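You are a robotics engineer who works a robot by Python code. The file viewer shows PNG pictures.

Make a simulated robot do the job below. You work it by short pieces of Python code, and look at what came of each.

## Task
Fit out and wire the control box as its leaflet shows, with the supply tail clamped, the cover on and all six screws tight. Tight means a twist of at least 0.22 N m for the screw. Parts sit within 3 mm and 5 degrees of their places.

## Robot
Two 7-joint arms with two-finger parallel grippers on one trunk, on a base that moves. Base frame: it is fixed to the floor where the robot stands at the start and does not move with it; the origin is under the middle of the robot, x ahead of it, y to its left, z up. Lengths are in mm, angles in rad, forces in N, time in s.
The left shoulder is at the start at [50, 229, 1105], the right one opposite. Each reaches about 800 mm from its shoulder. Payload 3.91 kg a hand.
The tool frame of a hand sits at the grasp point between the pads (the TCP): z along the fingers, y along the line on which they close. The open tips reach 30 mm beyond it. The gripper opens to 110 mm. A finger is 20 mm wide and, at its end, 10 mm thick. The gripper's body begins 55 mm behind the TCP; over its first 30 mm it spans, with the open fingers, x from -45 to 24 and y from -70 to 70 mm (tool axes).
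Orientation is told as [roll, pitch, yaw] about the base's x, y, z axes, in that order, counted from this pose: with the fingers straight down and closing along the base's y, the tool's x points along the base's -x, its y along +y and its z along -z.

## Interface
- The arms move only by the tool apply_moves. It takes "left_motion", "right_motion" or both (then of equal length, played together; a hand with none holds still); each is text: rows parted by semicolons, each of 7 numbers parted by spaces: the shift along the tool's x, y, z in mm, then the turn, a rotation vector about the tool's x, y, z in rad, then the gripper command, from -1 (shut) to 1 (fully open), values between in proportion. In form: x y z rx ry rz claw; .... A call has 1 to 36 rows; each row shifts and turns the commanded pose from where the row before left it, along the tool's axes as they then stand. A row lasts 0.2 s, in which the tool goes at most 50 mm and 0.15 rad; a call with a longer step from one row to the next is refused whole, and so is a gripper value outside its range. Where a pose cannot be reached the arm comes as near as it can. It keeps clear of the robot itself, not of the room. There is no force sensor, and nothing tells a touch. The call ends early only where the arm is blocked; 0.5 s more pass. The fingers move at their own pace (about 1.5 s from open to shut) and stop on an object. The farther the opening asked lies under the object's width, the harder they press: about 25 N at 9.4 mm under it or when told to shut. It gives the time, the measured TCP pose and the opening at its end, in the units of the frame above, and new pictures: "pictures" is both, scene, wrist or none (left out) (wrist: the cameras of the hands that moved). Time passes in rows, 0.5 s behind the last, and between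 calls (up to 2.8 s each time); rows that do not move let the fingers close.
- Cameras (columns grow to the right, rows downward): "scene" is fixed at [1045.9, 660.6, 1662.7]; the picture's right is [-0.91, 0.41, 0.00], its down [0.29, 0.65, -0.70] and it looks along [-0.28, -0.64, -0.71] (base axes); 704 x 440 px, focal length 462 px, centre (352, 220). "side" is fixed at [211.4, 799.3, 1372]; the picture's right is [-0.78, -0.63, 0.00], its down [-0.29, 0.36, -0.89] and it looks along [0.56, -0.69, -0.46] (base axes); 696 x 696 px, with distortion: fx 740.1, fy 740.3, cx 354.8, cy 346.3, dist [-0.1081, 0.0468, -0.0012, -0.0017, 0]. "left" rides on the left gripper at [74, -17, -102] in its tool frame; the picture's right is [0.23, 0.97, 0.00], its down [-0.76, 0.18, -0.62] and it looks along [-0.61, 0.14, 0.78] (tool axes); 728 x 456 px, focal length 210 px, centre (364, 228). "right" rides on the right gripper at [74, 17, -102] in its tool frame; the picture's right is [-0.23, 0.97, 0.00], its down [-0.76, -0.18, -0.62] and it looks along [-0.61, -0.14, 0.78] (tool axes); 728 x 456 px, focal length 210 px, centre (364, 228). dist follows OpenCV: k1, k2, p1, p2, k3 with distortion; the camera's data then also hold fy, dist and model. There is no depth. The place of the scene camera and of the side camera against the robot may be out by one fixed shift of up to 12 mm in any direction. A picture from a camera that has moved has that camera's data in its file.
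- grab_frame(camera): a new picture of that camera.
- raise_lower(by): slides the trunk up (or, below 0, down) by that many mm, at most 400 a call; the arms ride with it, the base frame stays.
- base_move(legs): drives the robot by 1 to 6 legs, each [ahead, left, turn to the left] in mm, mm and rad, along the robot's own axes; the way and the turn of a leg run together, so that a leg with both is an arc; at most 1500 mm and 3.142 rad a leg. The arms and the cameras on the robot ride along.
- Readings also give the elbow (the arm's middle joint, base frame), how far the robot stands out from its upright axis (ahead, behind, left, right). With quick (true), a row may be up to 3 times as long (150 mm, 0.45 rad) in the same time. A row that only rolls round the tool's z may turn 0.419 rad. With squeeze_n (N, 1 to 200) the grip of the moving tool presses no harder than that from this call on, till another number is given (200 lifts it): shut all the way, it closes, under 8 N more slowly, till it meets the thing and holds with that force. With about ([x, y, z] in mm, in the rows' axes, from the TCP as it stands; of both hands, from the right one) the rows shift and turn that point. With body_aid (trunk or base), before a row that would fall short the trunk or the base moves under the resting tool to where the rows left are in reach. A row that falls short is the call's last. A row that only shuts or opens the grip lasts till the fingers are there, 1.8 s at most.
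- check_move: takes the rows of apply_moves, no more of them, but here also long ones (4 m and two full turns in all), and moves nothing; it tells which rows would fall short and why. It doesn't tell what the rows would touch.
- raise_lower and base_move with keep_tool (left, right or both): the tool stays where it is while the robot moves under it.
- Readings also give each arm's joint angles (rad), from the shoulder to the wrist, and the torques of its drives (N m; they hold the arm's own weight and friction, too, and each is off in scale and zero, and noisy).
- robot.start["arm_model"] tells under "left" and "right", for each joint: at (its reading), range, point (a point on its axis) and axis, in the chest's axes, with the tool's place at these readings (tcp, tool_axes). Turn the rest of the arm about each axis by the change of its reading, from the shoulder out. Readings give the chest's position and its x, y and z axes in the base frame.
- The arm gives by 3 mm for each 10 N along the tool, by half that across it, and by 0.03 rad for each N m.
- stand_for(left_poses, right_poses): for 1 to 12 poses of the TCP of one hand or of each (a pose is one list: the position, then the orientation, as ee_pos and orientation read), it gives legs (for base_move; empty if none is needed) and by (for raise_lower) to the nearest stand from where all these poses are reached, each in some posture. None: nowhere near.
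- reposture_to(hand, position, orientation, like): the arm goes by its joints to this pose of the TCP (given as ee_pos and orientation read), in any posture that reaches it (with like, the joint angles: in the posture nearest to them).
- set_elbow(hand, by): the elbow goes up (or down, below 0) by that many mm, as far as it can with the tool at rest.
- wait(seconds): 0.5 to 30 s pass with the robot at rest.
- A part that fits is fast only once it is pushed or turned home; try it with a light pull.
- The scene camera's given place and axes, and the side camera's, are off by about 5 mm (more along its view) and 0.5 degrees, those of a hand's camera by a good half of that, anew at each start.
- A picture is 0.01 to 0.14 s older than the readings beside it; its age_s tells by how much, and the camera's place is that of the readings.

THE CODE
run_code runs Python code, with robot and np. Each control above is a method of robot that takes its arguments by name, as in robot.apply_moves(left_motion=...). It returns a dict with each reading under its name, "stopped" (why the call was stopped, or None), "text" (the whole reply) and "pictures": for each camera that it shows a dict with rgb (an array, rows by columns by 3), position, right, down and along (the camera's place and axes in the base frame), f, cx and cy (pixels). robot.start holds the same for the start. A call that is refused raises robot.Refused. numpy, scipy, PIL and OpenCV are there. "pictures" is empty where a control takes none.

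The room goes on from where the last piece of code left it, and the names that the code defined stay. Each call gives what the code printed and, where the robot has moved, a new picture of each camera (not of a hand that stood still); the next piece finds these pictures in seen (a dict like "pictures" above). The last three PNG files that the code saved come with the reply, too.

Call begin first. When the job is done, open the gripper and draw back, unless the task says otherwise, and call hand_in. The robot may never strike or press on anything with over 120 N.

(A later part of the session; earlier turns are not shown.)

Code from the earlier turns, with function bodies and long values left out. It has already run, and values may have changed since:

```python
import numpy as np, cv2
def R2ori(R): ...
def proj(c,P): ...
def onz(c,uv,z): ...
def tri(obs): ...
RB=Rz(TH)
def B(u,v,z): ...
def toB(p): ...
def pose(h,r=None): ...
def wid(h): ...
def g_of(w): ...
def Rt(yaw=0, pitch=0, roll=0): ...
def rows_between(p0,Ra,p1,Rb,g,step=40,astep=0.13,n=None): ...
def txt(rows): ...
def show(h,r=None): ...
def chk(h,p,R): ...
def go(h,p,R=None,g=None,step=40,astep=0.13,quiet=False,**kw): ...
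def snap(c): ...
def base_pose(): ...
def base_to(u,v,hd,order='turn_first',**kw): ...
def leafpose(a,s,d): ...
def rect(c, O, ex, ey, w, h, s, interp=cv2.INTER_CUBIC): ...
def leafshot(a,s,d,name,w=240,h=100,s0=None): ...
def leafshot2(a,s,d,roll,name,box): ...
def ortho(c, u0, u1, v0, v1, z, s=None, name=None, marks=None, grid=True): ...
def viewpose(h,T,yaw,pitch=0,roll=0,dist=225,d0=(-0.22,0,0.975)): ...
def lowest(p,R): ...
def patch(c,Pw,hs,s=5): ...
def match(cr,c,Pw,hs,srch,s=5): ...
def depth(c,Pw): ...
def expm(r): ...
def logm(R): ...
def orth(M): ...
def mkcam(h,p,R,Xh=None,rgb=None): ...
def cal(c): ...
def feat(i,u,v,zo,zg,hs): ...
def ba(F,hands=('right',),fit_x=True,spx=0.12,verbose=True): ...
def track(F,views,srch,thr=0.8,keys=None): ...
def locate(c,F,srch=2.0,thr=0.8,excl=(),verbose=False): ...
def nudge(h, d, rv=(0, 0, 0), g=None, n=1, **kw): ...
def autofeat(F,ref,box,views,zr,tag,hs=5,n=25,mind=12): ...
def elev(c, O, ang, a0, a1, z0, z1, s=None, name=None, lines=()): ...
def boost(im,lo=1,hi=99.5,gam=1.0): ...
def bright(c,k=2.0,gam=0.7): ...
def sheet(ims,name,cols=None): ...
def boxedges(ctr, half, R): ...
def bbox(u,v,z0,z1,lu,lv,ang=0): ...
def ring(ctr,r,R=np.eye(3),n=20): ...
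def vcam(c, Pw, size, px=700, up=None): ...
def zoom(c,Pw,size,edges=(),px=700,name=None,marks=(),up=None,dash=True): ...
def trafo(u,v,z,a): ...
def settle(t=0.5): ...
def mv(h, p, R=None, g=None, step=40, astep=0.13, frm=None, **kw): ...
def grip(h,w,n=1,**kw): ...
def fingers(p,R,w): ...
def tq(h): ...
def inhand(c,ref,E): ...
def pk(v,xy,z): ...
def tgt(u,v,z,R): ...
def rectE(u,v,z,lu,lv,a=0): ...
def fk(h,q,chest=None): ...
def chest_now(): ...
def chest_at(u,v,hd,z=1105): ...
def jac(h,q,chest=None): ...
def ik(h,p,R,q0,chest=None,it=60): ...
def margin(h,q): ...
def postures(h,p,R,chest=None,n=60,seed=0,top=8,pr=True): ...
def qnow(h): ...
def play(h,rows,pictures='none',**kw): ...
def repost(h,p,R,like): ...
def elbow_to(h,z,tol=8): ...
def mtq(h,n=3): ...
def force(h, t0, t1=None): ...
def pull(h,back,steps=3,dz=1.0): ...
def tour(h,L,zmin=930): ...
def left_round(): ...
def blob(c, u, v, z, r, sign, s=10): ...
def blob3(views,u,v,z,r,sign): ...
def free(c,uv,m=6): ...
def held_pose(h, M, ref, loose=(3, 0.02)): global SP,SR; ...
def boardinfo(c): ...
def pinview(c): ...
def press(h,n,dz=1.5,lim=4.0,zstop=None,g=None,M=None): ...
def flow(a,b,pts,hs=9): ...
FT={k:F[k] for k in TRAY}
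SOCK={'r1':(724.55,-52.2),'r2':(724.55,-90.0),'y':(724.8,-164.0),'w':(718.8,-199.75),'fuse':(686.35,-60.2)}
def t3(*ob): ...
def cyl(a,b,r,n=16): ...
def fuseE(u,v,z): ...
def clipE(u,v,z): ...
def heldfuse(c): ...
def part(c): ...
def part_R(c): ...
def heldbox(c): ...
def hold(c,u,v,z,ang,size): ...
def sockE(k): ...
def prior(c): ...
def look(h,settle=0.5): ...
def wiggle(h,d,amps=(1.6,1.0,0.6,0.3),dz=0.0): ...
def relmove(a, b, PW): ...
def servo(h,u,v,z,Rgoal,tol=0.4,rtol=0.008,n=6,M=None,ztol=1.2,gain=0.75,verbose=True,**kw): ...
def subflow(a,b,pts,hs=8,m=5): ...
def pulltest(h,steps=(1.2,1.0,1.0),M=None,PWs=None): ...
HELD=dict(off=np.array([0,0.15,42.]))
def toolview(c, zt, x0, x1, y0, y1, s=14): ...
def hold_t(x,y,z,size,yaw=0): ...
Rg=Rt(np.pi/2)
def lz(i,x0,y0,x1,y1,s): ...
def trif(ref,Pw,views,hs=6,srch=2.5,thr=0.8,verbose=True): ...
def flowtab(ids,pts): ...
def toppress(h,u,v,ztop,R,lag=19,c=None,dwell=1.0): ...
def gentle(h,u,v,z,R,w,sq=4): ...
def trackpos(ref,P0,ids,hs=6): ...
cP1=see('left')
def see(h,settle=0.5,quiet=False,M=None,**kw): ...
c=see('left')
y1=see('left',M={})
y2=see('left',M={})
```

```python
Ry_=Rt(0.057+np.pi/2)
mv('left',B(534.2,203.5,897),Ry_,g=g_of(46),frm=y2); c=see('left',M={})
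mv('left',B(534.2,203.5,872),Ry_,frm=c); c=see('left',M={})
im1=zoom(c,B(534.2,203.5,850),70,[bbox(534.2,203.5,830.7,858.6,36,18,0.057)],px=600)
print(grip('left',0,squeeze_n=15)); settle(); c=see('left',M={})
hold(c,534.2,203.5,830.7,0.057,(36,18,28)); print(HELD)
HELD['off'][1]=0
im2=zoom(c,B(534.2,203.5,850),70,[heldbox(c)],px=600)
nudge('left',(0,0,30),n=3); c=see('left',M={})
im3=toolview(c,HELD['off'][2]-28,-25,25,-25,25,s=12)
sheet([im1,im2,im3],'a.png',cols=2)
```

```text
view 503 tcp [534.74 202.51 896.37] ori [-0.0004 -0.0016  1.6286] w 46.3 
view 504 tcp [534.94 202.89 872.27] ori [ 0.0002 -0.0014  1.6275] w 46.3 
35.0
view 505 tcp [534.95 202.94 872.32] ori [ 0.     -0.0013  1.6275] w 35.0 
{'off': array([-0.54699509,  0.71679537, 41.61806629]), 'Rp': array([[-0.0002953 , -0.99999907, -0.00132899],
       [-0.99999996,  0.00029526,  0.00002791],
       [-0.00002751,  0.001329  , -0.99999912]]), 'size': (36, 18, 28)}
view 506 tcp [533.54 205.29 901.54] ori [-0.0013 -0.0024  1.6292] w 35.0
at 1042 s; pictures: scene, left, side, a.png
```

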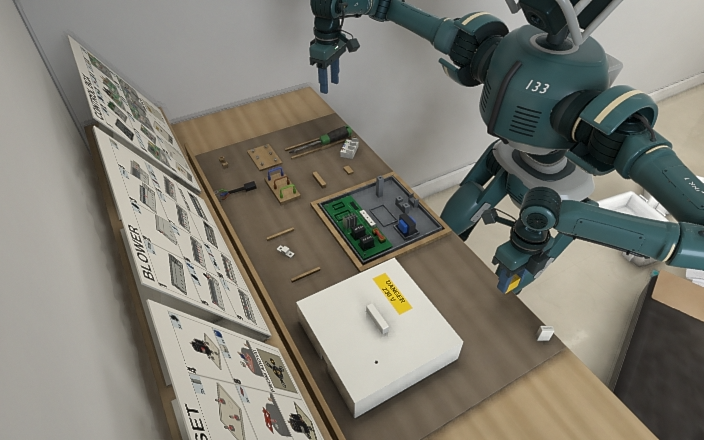

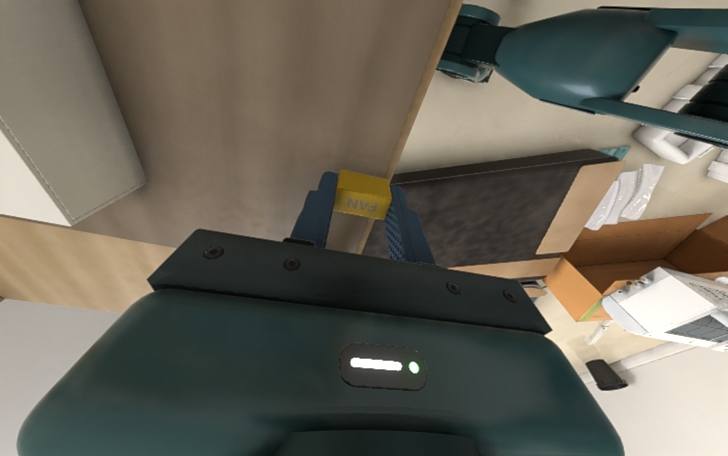

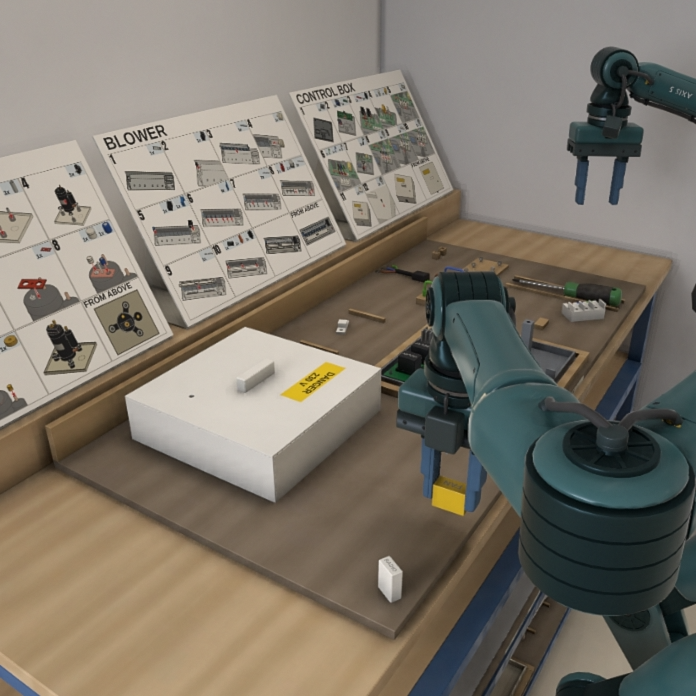

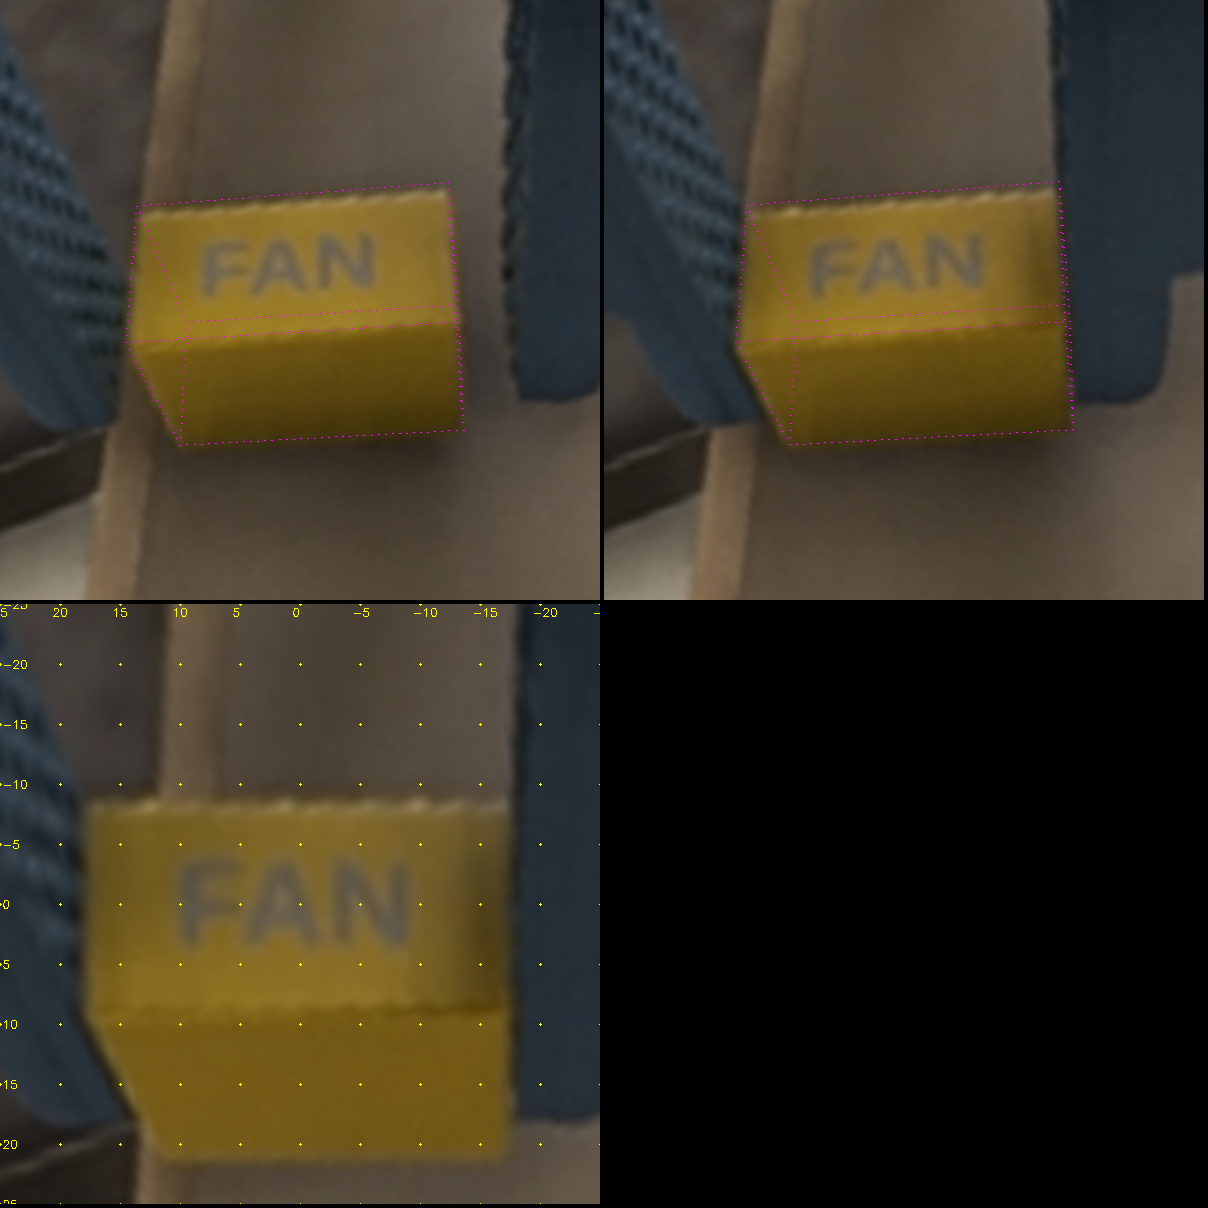

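```python
hold_t(-0.2,0.05,41.8,(36,18,28)); print(HELD)
mv('left',B(560,150,960),Rg,frm=c); mv('left',B(640,-60,960),Rg); 
u,v=SOCK['y']; mv('left',tgt(u,v,890,Rg),Rg); c=see('left')
mv('left',tgt(u,v,859,Rg),Rg,frm=c)
c=servo('left',u,v,849,Rg)
zoom(bright(c,1.5),B(u,v,850),70,[heldbox(c),sockE('y')],name='a.png')
```

```text
{'off': array([-0.2 ,  0.05, 41.8 ]), 'Rp': array([[-0.,  1.,  0.],
       [ 1.,  0.,  0.],
       [ 0.,  0., -1.]]), 'size': (36, 18, 28)}
view 507 tcp [ 726.48 -164.95  930.74] ori [ 0.0018 -0.0061  1.5735] w 35.0 lm 9/9 med 0.06 dev [-0.91  1.65 -0.1 ]
  servo it 5 err [ 0.11 -0.22 -0.51] [-0.0009  0.0072 -0.0011] lm 4/4 med 0.19 dev [-0.87  2.5   0.54]
at 1055 s; pictures: scene, left, side, a.png
```

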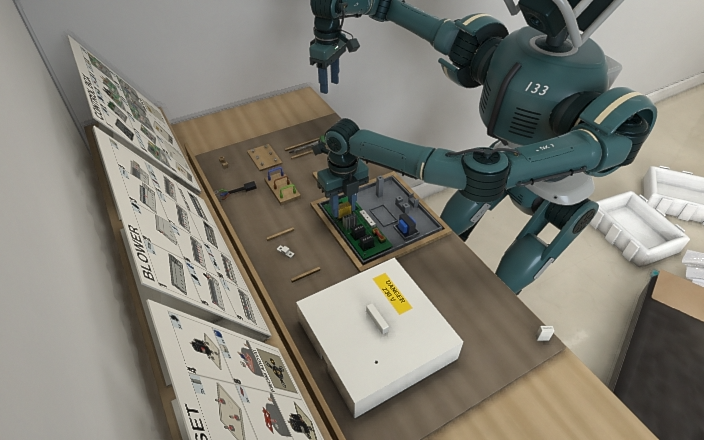

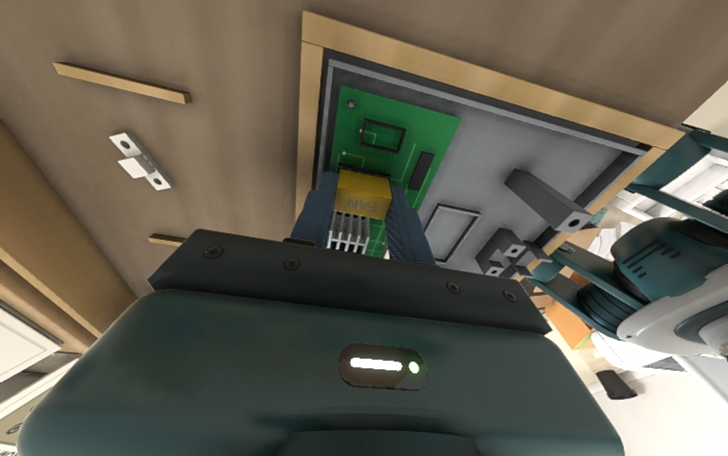

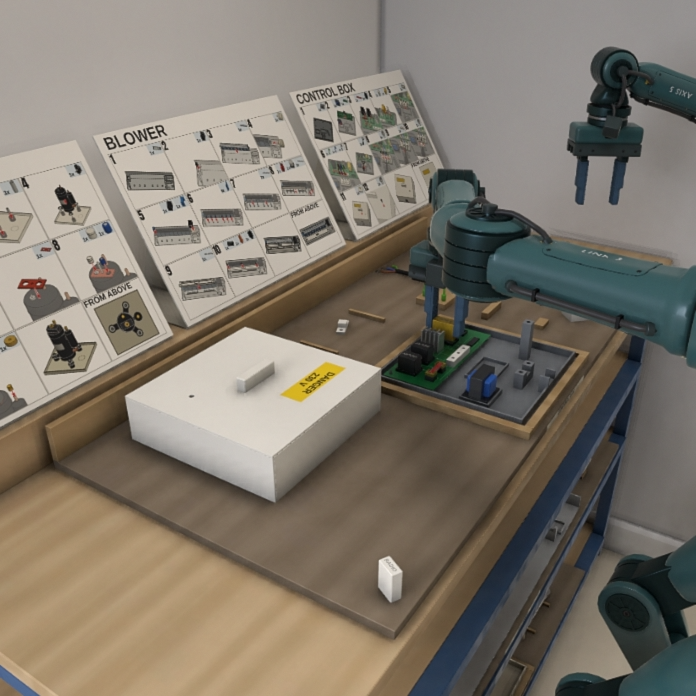

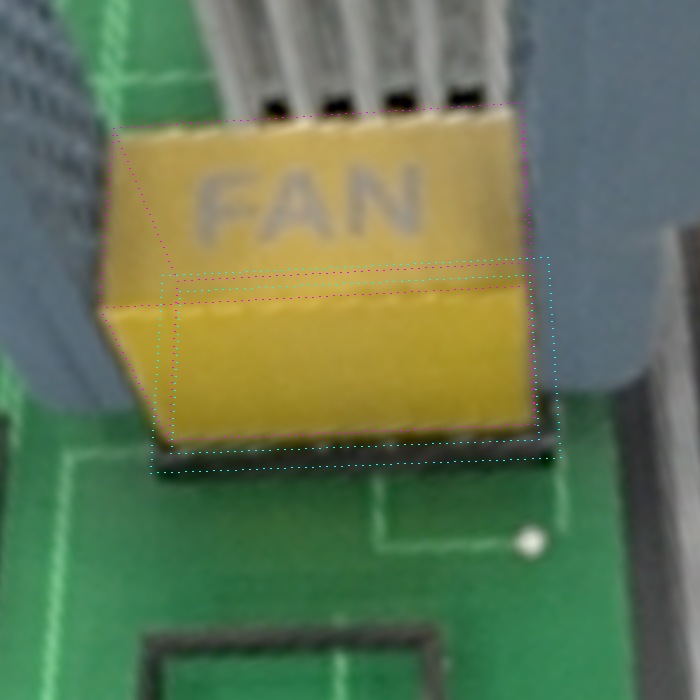

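```python
c=press('left',10,dz=1.4,lim=2.5)
zoom(bright(c,1.5),B(u,v,850),70,[heldbox(c),sockE('y')],name='a.png')
```

```text
cmd -1.4 lag -0.1 part [ 724.49 -163.74  847.96] ori [-0.006 -0.001  1.572] F [-4.4  3.3  2. ] w 35.0
cmd -2.8 lag 0.1 part [ 724.47 -163.73  846.74] ori [-0.006 -0.002  1.573] F [-2.3  2.8  1.1] w 35.0
cmd -4.2 lag 0.7 part [ 724.52 -163.76  845.92] ori [-0.006 -0.003  1.572] F [-3.3  2.6  1.9] w 35.0
cmd -5.6 lag 1.0 part [ 725.25 -163.4   844.87] ori [-0.004 -0.004  1.571] F [-2.7  3.4  1.6] w 35.0
cmd -7.0 lag 0.5 part [ 724.9  -163.39  842.95] ori [-0.007 -0.004  1.572] F [-3.2  5.1  3.1] w 35.0
cmd -8.4 lag 0.8 part [ 725.14 -163.28  841.9 ] ori [-0.006 -0.005  1.572] F [-1.9  4.7  1.8] w 35.0
cmd -9.8 lag 2.5 part [ 724.85 -162.92  842.16] ori [-0.004 -0.004  1.573] F [-2.   5.2  4.4] w 35.0
at 1064 s; pictures: scene, left, side, a.png
```

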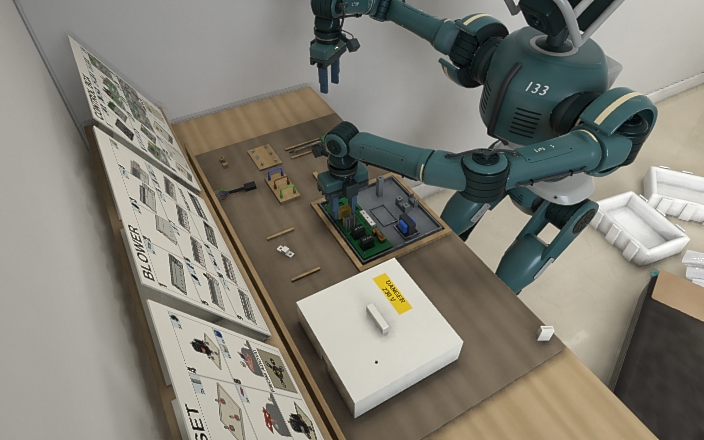

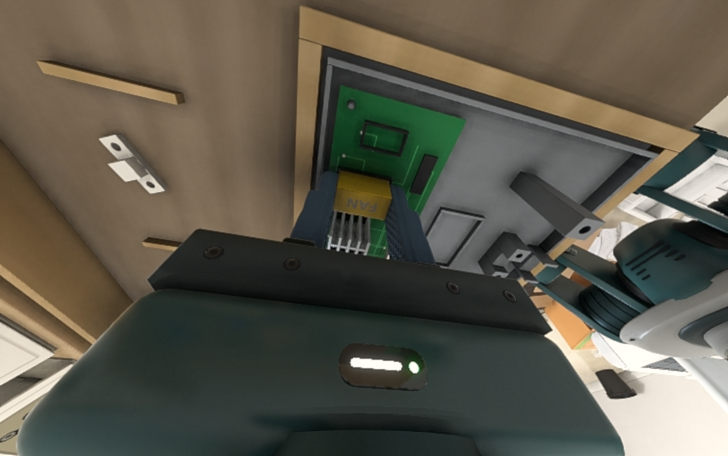

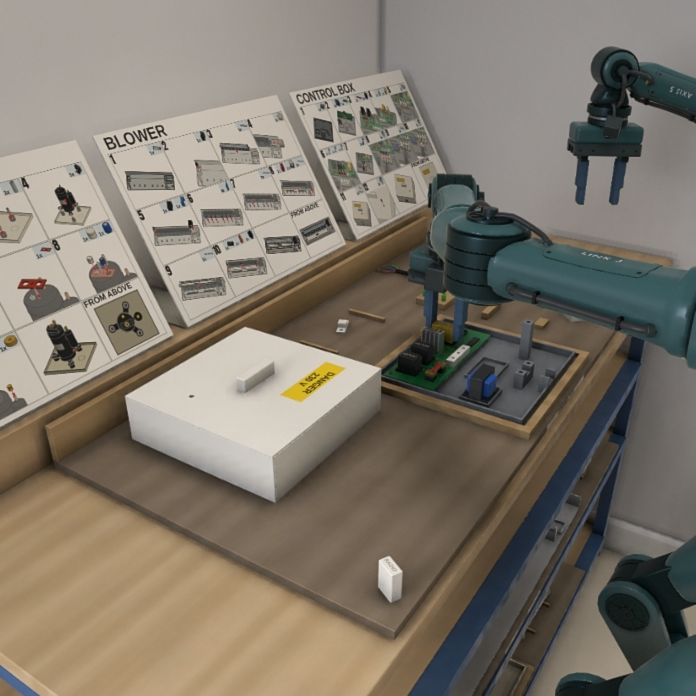

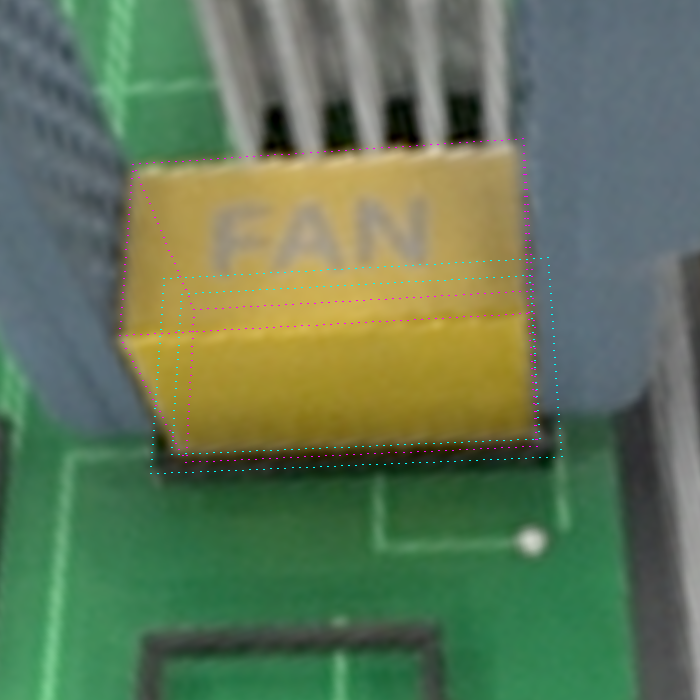

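```python
nudge('left',(0,0,1.8)); grip('left',43,squeeze_n=200); c=see('left')
mv('left',B(u,v,915),Rg,frm=c); cy0=see('left')
c=toppress('left',u,v,871,Rg,lag=19)
mv('left',B(u-5,v-15,925),Rg,g=g_of(43),frm=c); ca=see('left')
mv('left',B(690,-190,925),Rt(0.3),frm=ca); cb=see('left')
mv('left',B(670,-150,935),Rt(1.1),frm=cb); cc_=see('left')
print({k:toB(f['P']).round(1).tolist() for k,f in FT.items() if not f.get('dead')})
ortho(bright(ca,1.5),640,780,-260,-140,843,s=7,name='a.png',marks=[toB(f['P']) for f in FT.values() if not f.get('dead')]);
```

```text
view 523 tcp [ 725.24 -164.69  883.33] ori [0.0013 0.0034 1.5737] w 43.2 lm 4/4 med 0.17 dev [-0.6   1.2   0.28]
view 524 tcp [ 724.26 -165.12  915.18] ori [-0.0029 -0.0049  1.5638] w 43.2 lm 7/7 med 0.06 dev [-1.53  1.93  0.09]
  pressed: tip-31.8 at [ 724.61 -163.7   870.93] F [ 2.6 -2.5 34.8]
view 529 tcp [ 719.57 -179.6   924.56] ori [-0.0005 -0.0003  1.5716] w 43.3 lm 10/10 med 0.06 dev [-1.68  1.51  0.15]
view 530 tcp [ 689.95 -189.44  925.12] ori [ 0.001  -0.0008  0.2989] w 43.3 lm 18/18 med 0.12 dev [-0.11  1.61 -0.04]
view 531 tcp [ 671.03 -150.46  933.68] ori [0.0022 0.0041 1.1016] w 43.3 lm 16/16 med 0.07 dev [-0.9   2.24  0.44]
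{'post': [603.1, -191.9, 895.5], 'clL': [577.8, -106.9, 858.9], 'clR': [577.8, -136.9, 859.0], 'tr15_4': [651.4, -151.9, 840.8], 'tr15_6': [616.3, -91.6, 841.1], 'tr15_7': [650.7, -91.5, 841.0], 'tr15_8': [550.1, -133.9, 859.4], 'tr15_10': [616.6, -152.3, 841.2], 'p_h1': [680.7, -103.9, 852.7], 'p_h2': [680.6, -121.9, 852.8], 'p_h3': [680.6, -139.9, 852.8], 'p_d1': [698.2, -160.3, 843.1], 'p_d2': [706.7, -106.2, 843.1], 'p_d3': [741.9, -182.4, 843.1], 'p_d4': [700.5, -77.5, 843.2], 'p_d5': [719.4, -143.2, 843.1], 'p_e1': [694.9, -171.1, 843.1], 'p_e2': [676.9, -185.6, 843.3], 'p_e3': [675.2, -51.5, 843.1], 'p_d8': [741.9, -149.9, 843.1], 'p_ic1': [683.7, -196.7, 844.1], 'p_e4': [694.7, -199.2, 843.3], 'f_s1': [740.4, -41.4, 844.4], 'f_s2': [709.2, -41.3, 844.8], 'f_s3': [739.7, -63.3, 847.0], 'f_cl1': [692.6, -41.3, 855.6], 'f_cl2': [680.9, -41.0, 855.6], 'f_pin': [742.2, -30.0, 846.0], 'f_bc': [670.8, -21.8, 841.1], 'f_d11': [708.6, -64.9, 843.2]}
at 1081 s; pictures: scene, left, side, a.png
```

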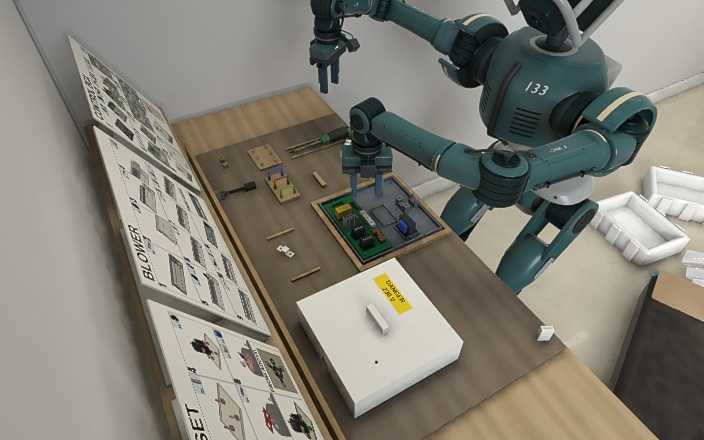

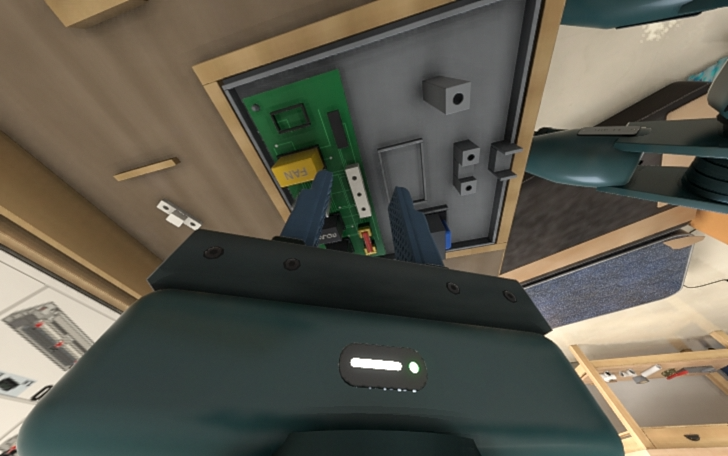

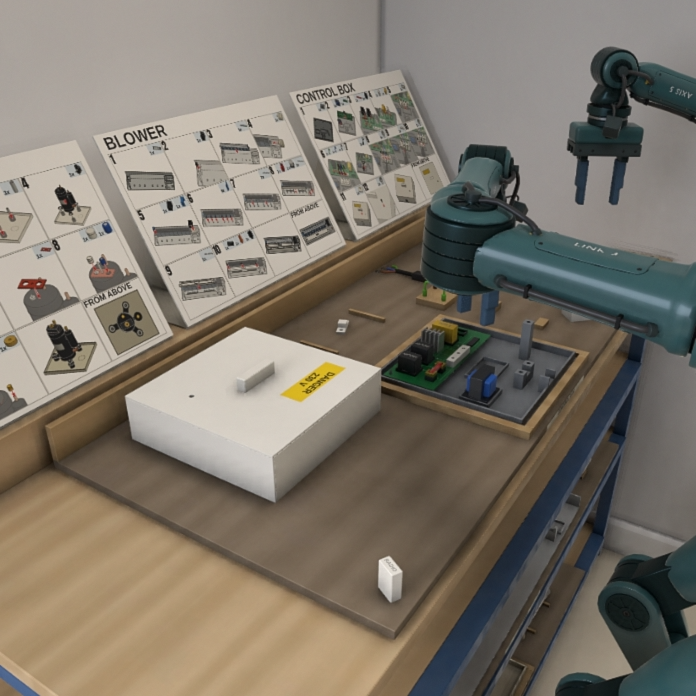

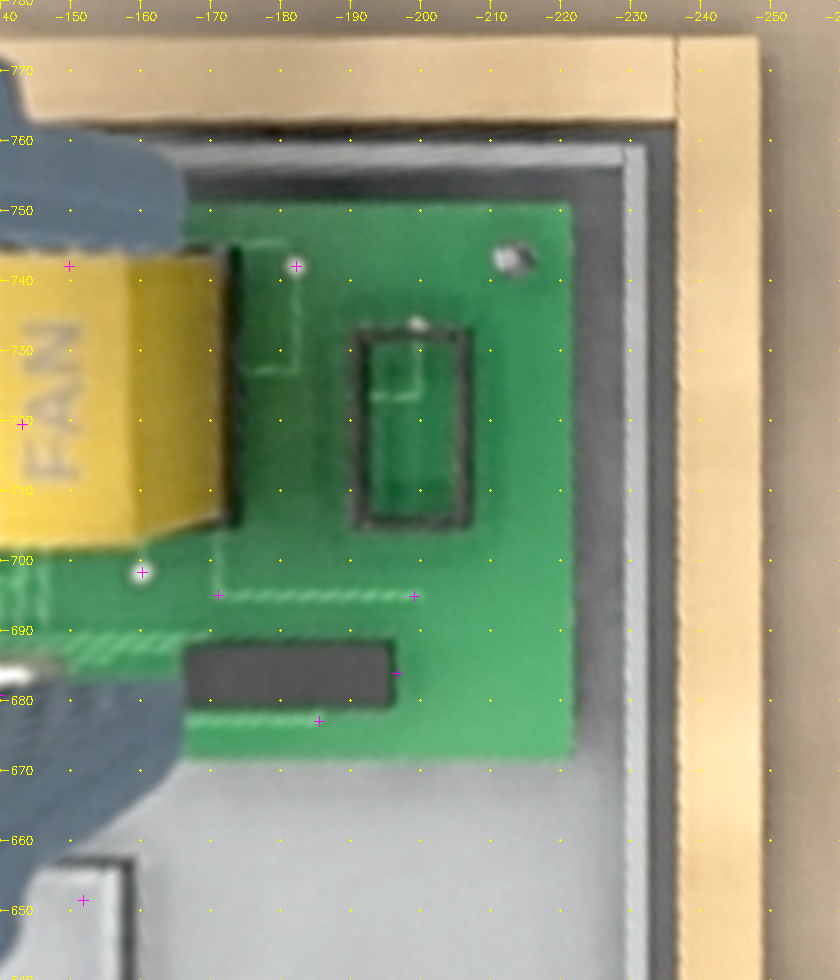

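```python
def addlm(M,name,ref,P0,views,hs=4,fixz=False,srch=2.5,thr=0.8):
    cr=cal(ref); Pw=B(*P0); uv=proj(cr,Pw)[0]
    for it in range(3):
        Q=onz(cr,uv,Pw[2]); obs={ref:uv}
        for i in views:
            if i==ref: continue
            cc=cal(i); d=cc['position']-Q
            if depth(cc,Q)<30 or not free(cc,proj(cc,Q)[0],6) or np.hypot(*d[:2])/d[2]>1.2: continue
            m,sc=match(cr,cc,Q,hs,srch)
            if m is not None and sc>thr: obs[i]=m
        if len(obs)<2: print(name,'too few'); return
        if fixz: Pw=np.mean([onz(cal(i),m,Pw[2]) for i,m in obs.items()],0); e=[np.linalg.norm(onz(cal(i),m,Pw[2])-Pw) for i,m in obs.items()]; break
        Pw,e=tri([(cal(i),m) for i,m in obs.items()])
    M[name]=dict(ref=ref,uv=uv,P=Pw,hs=hs,obs=obs); print(name,toB(Pw).round(2),list(obs),np.round(e,2))
vs=[480,485,507,524,529,530,531,495,500]
addlm(FT,'r_c1',529,(751,-221.7,843.1),vs,hs=3.5,fixz=True)
addlm(FT,'r_c2',529,(671.7,-222,843.1),vs,hs=4,fixz=True)
addlm(FT,'r_pin',529,(742.5,-213.5,846),vs,hs=4)
addlm(FT,'r_tc',529,(757,-231,847),vs,hs=4)
FT['p_d8']['dead']=True
mv('left',B(600,50,970),Rt(1.0),frm=cc_); mv('left',B(565,320,935),Rt(-0.2)); w1=see('left',M={})
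aw=-0.5; Rw=Rt(aw+np.pi/2)
mv('left',B(545,330,925),Rw); w2=see('left',M={})
sheet([ortho(x,515,565,296,346,859,s=12) for x in (w1,w2)],'b.png')
```

```text
r_c1 [ 750.9  -221.15  843.1 ] [529, 480, 485, 507, 524] [0.56 0.78 0.78 0.5  0.5 ]
r_c2 [ 671.33 -221.82  843.1 ] [529, 480, 485, 507, 524, 530, 531] [0.41 0.32 0.5  0.43 0.4  0.92 0.89]
r_pin [ 742.28 -214.11  848.55] [529, 480, 485, 507, 524] [0.14 0.05 0.08 0.04 0.13]
r_tc [ 756.97 -230.87  845.98] [529, 507, 524, 531] [0.15 0.09 0.07 0.08]
view 532 tcp [562.07 319.04 936.26] ori [ 0.0018 -0.0006 -0.1972] w 43.3 
view 533 tcp [543.31 328.57 926.26] ori [ 0.0032 -0.0017  1.0731] w 43.3
at 1090 s; pictures: scene, left, side, b.png
```

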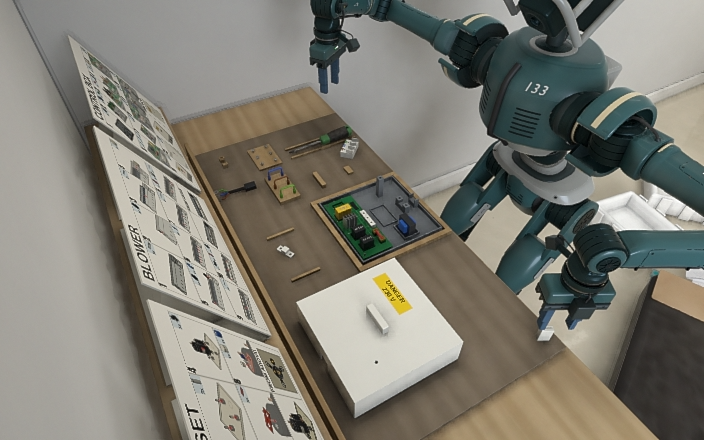

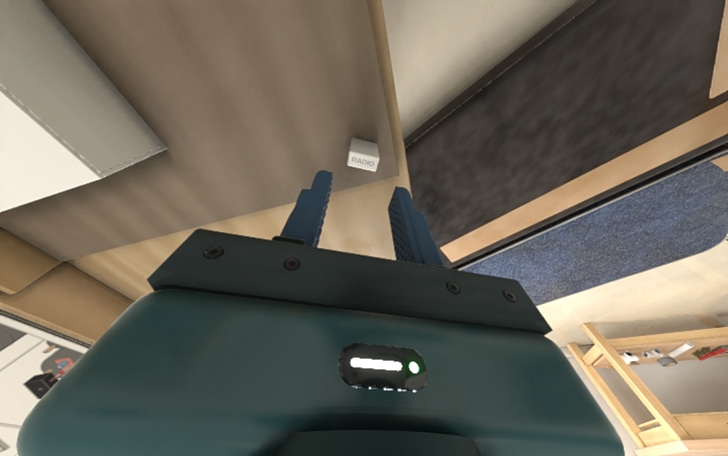

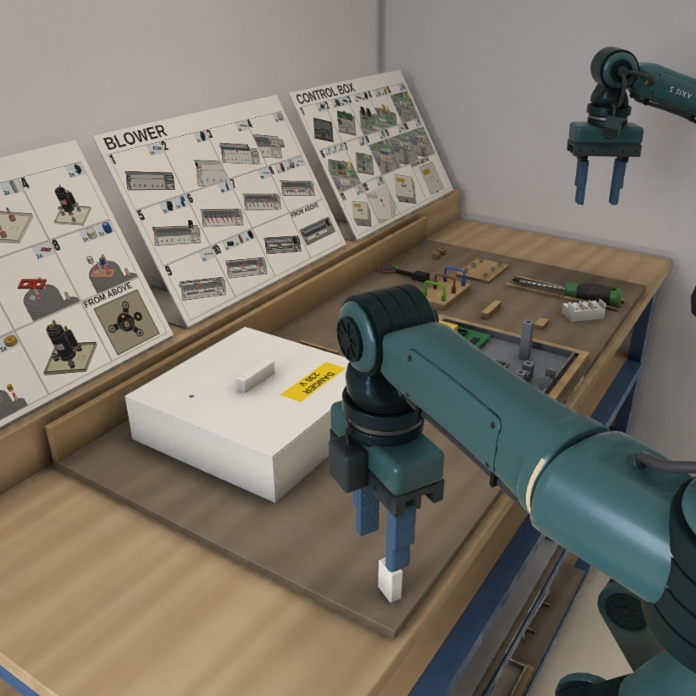

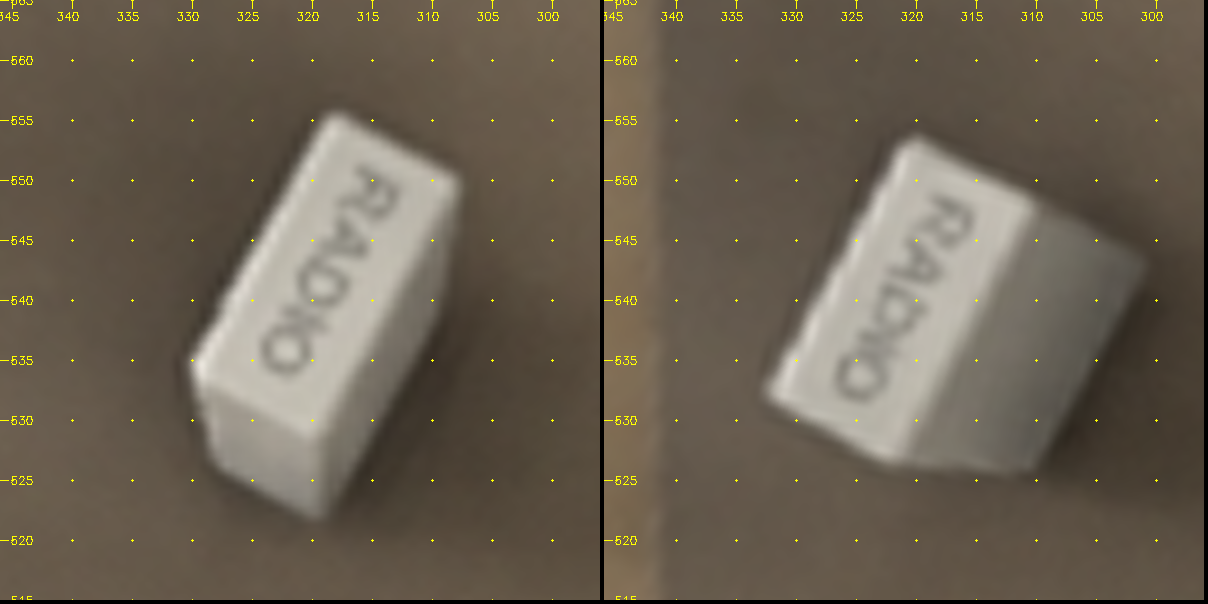

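```python
aw=-0.52; Rw=Rt(aw+np.pi/2)
mv('left',B(541,320.5,902),Rw,g=g_of(36),frm=w2); c=see('left',M={})
P_=trif(c['id'],B(541,320.5,859),[w1['id'],w2['id']],srch=4)
ims=[ortho(c,515,565,296,346,859,s=12), toolview(c,c['tcp'][2]-859,-25,25,-25,25,s=12)]
sheet(ims,'a.png')
```

```text
view 534 tcp [543.62 320.03 902.35] ori [0.0017 0.0079 1.0465] w 36.1 
[538.21 312.65 875.72] [534, 533] [0.57 0.57]
at 1091 s; pictures: scene, left, side, a.png
```

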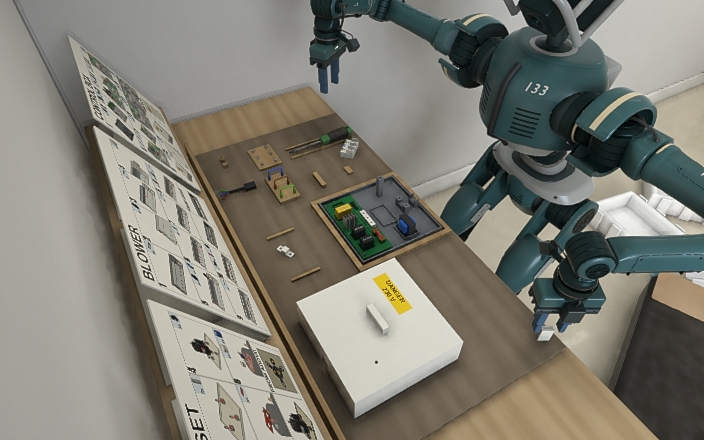

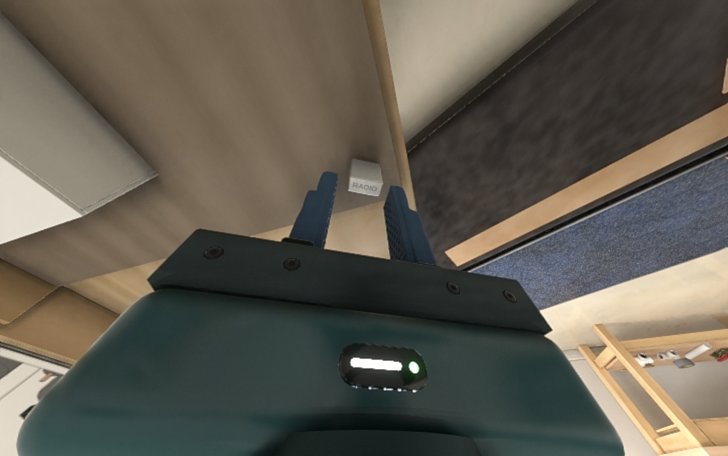

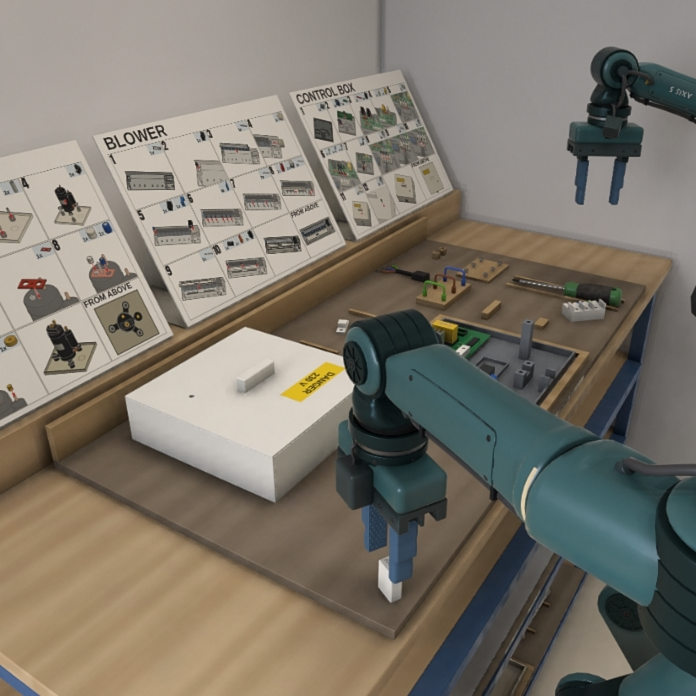

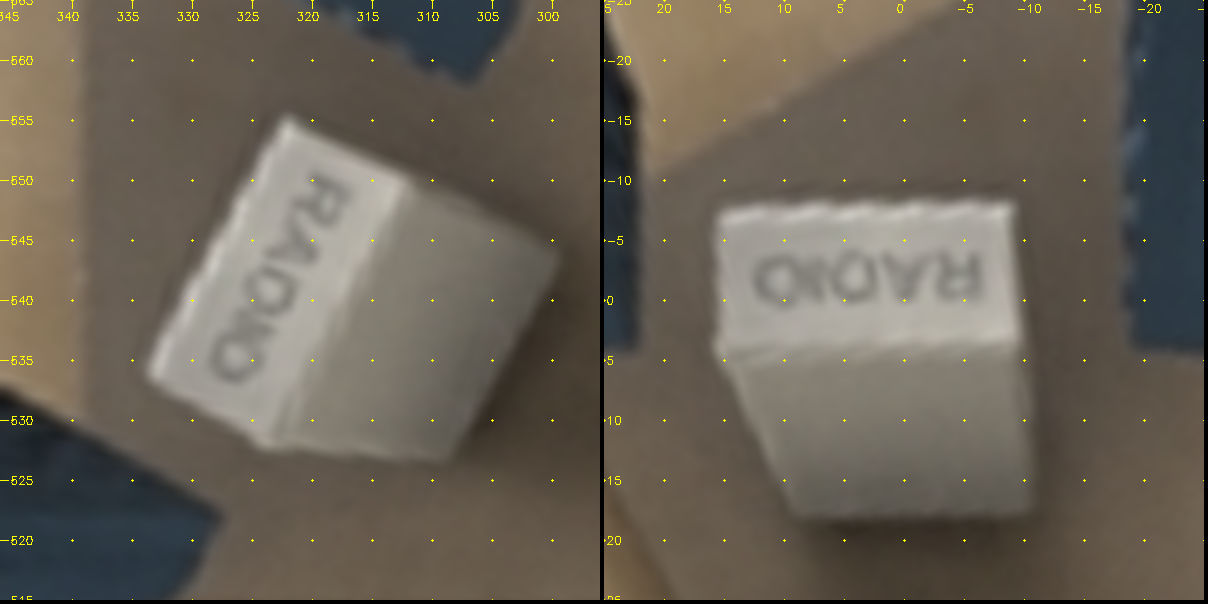

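```python
pw=toB(c['tcp']+c['R']@np.array([1.35,2.25,71.6])); print(pw)
aw=-0.495; Rw=Rt(aw+np.pi/2)
mv('left',B(pw[0],pw[1],876),Rw,frm=c); c=see('left',M={})
im1=zoom(c,B(pw[0],pw[1],850),70,[bbox(pw[0],pw[1],830.7,864.7,24,12,aw)],px=600)
print(grip('left',0,squeeze_n=15)); settle(); c=see('left',M={})
hold(c,pw[0],pw[1],830.7,aw,(24,12,34)); print(HELD)
HELD['off'][1]=0
nudge('left',(0,0,30),n=3); c=see('left',M={})
im3=toolview(c,HELD['off'][2]-34,-25,25,-25,25,s=12); im4=toolview(c,HELD['off'][2],-25,25,-25,25,s=12)
sheet([im1,im3,im4],'a.png',cols=2)
```

```text
[540.61099116 319.56131208 830.76267887]
view 535 tcp [539.18 320.96 876.58] ori [ 0.0021 -0.0011  1.0732] w 36.1 
23.3
view 536 tcp [539.12 321.27 874.7 ] ori [ 0.003  -0.0016  1.076 ] w 23.3 
{'off': array([ 0.86881026, -2.25585192, 43.99454846]), 'Rp': array([[ 0.00016541, -0.99999873, -0.00158777],
       [-0.99999549, -0.00017017,  0.00299774],
       [-0.00299801,  0.00158726, -0.99999425]]), 'size': (24, 12, 34)}
view 537 tcp [538.41 320.03 905.3 ] ori [ 0.0025 -0.0017  1.0747] w 23.3
at 1096 s; pictures: scene, left, side, a.png
```

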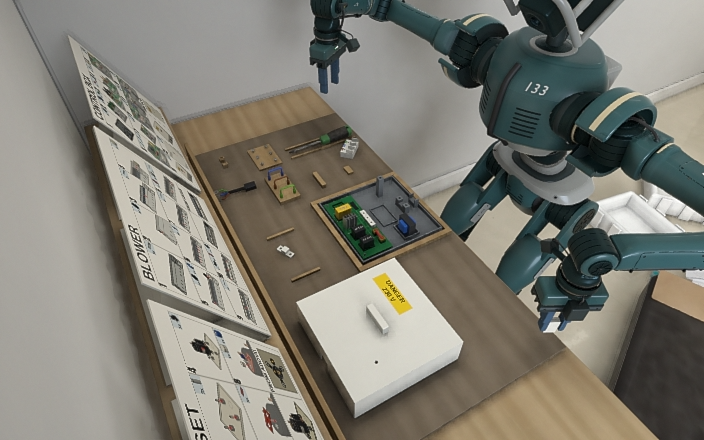

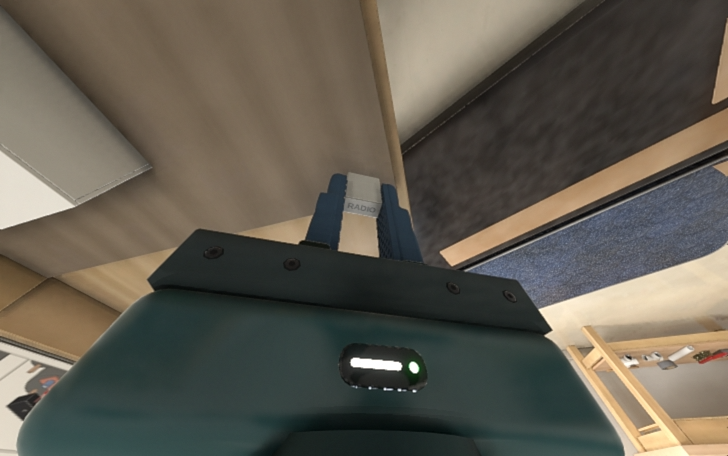

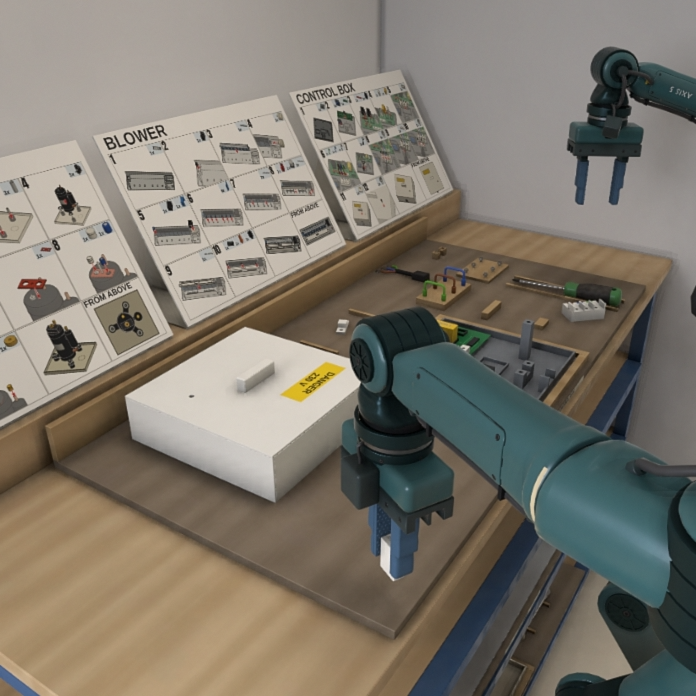

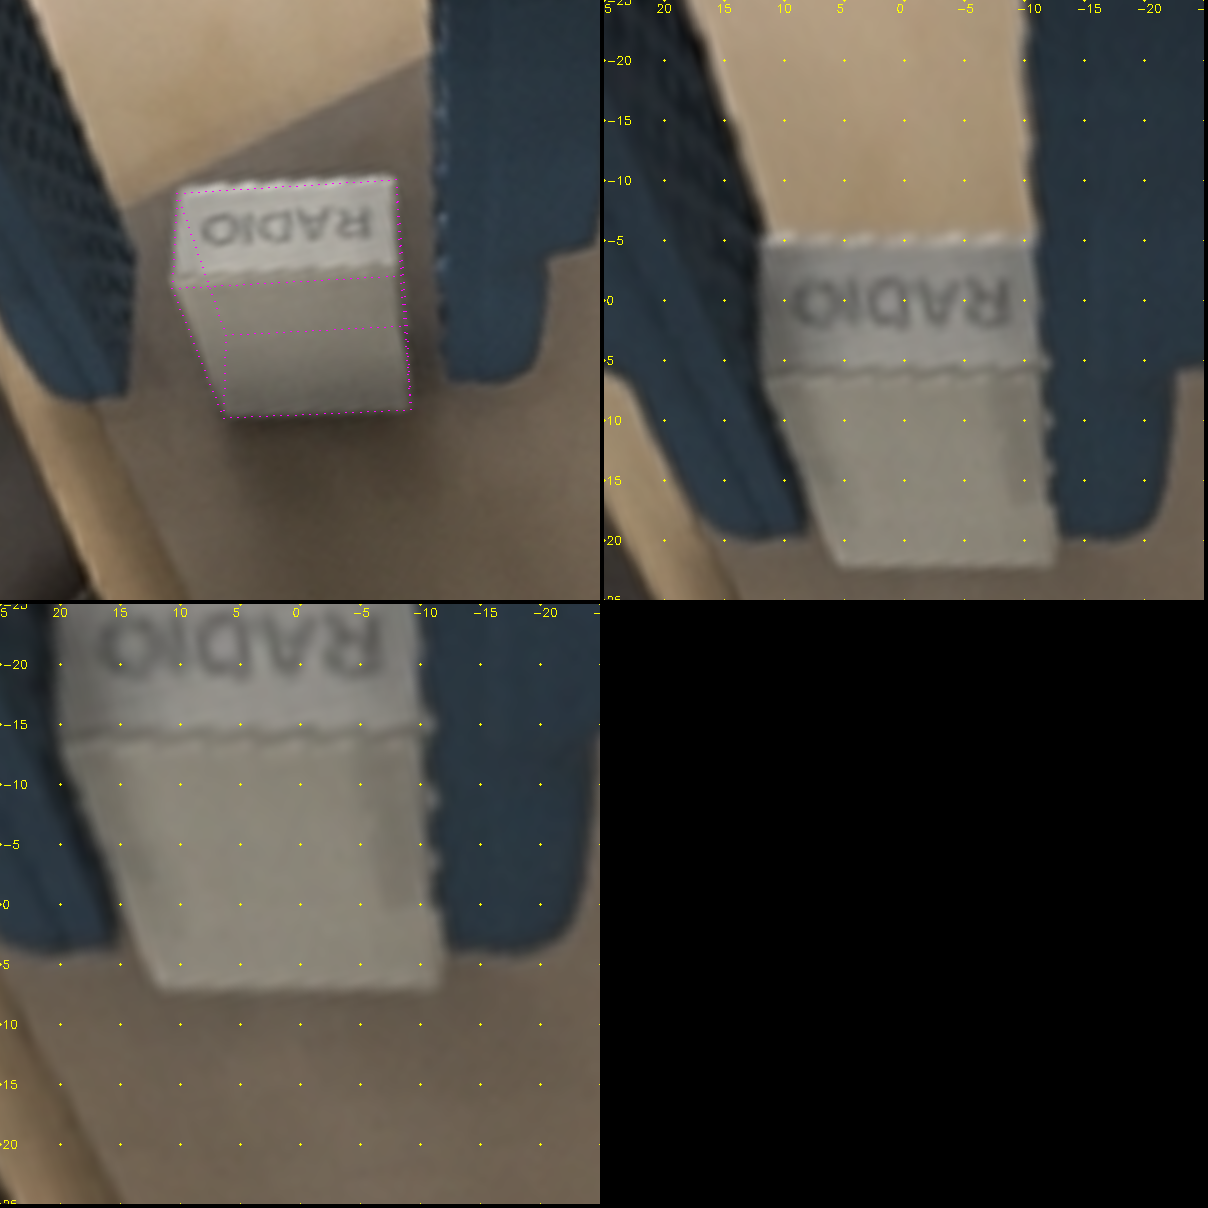

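```python
hold_t(1.15,0.1,44.0,(24,12,36))
mv('left',B(560,200,965),Rg,frm=c); mv('left',B(650,-80,965),Rg); 
u,v=SOCK['w']; mv('left',tgt(u,v,890,Rg),Rg); c=see('left')
mv('left',tgt(u,v,859,Rg),Rg,frm=c)
c=servo('left',u,v,849,Rg)
zoom(bright(c,1.5),B(u,v,850),70,[heldbox(c),sockE('w')],name='a.png');
```

```text
view 538 tcp [ 717.14 -195.79  936.2 ] ori [0.002  0.0034 1.5716] w 23.3 lm 8/9 med 0.19 dev [-0.5   1.67  0.21]
  servo it 4 err [0.08 0.16 0.23] [-0.0034  0.0033  0.0012] lm 3/4 med 0.18 dev [-0.69  0.82  0.38]
at 1107 s; pictures: scene, left, side, a.png
```

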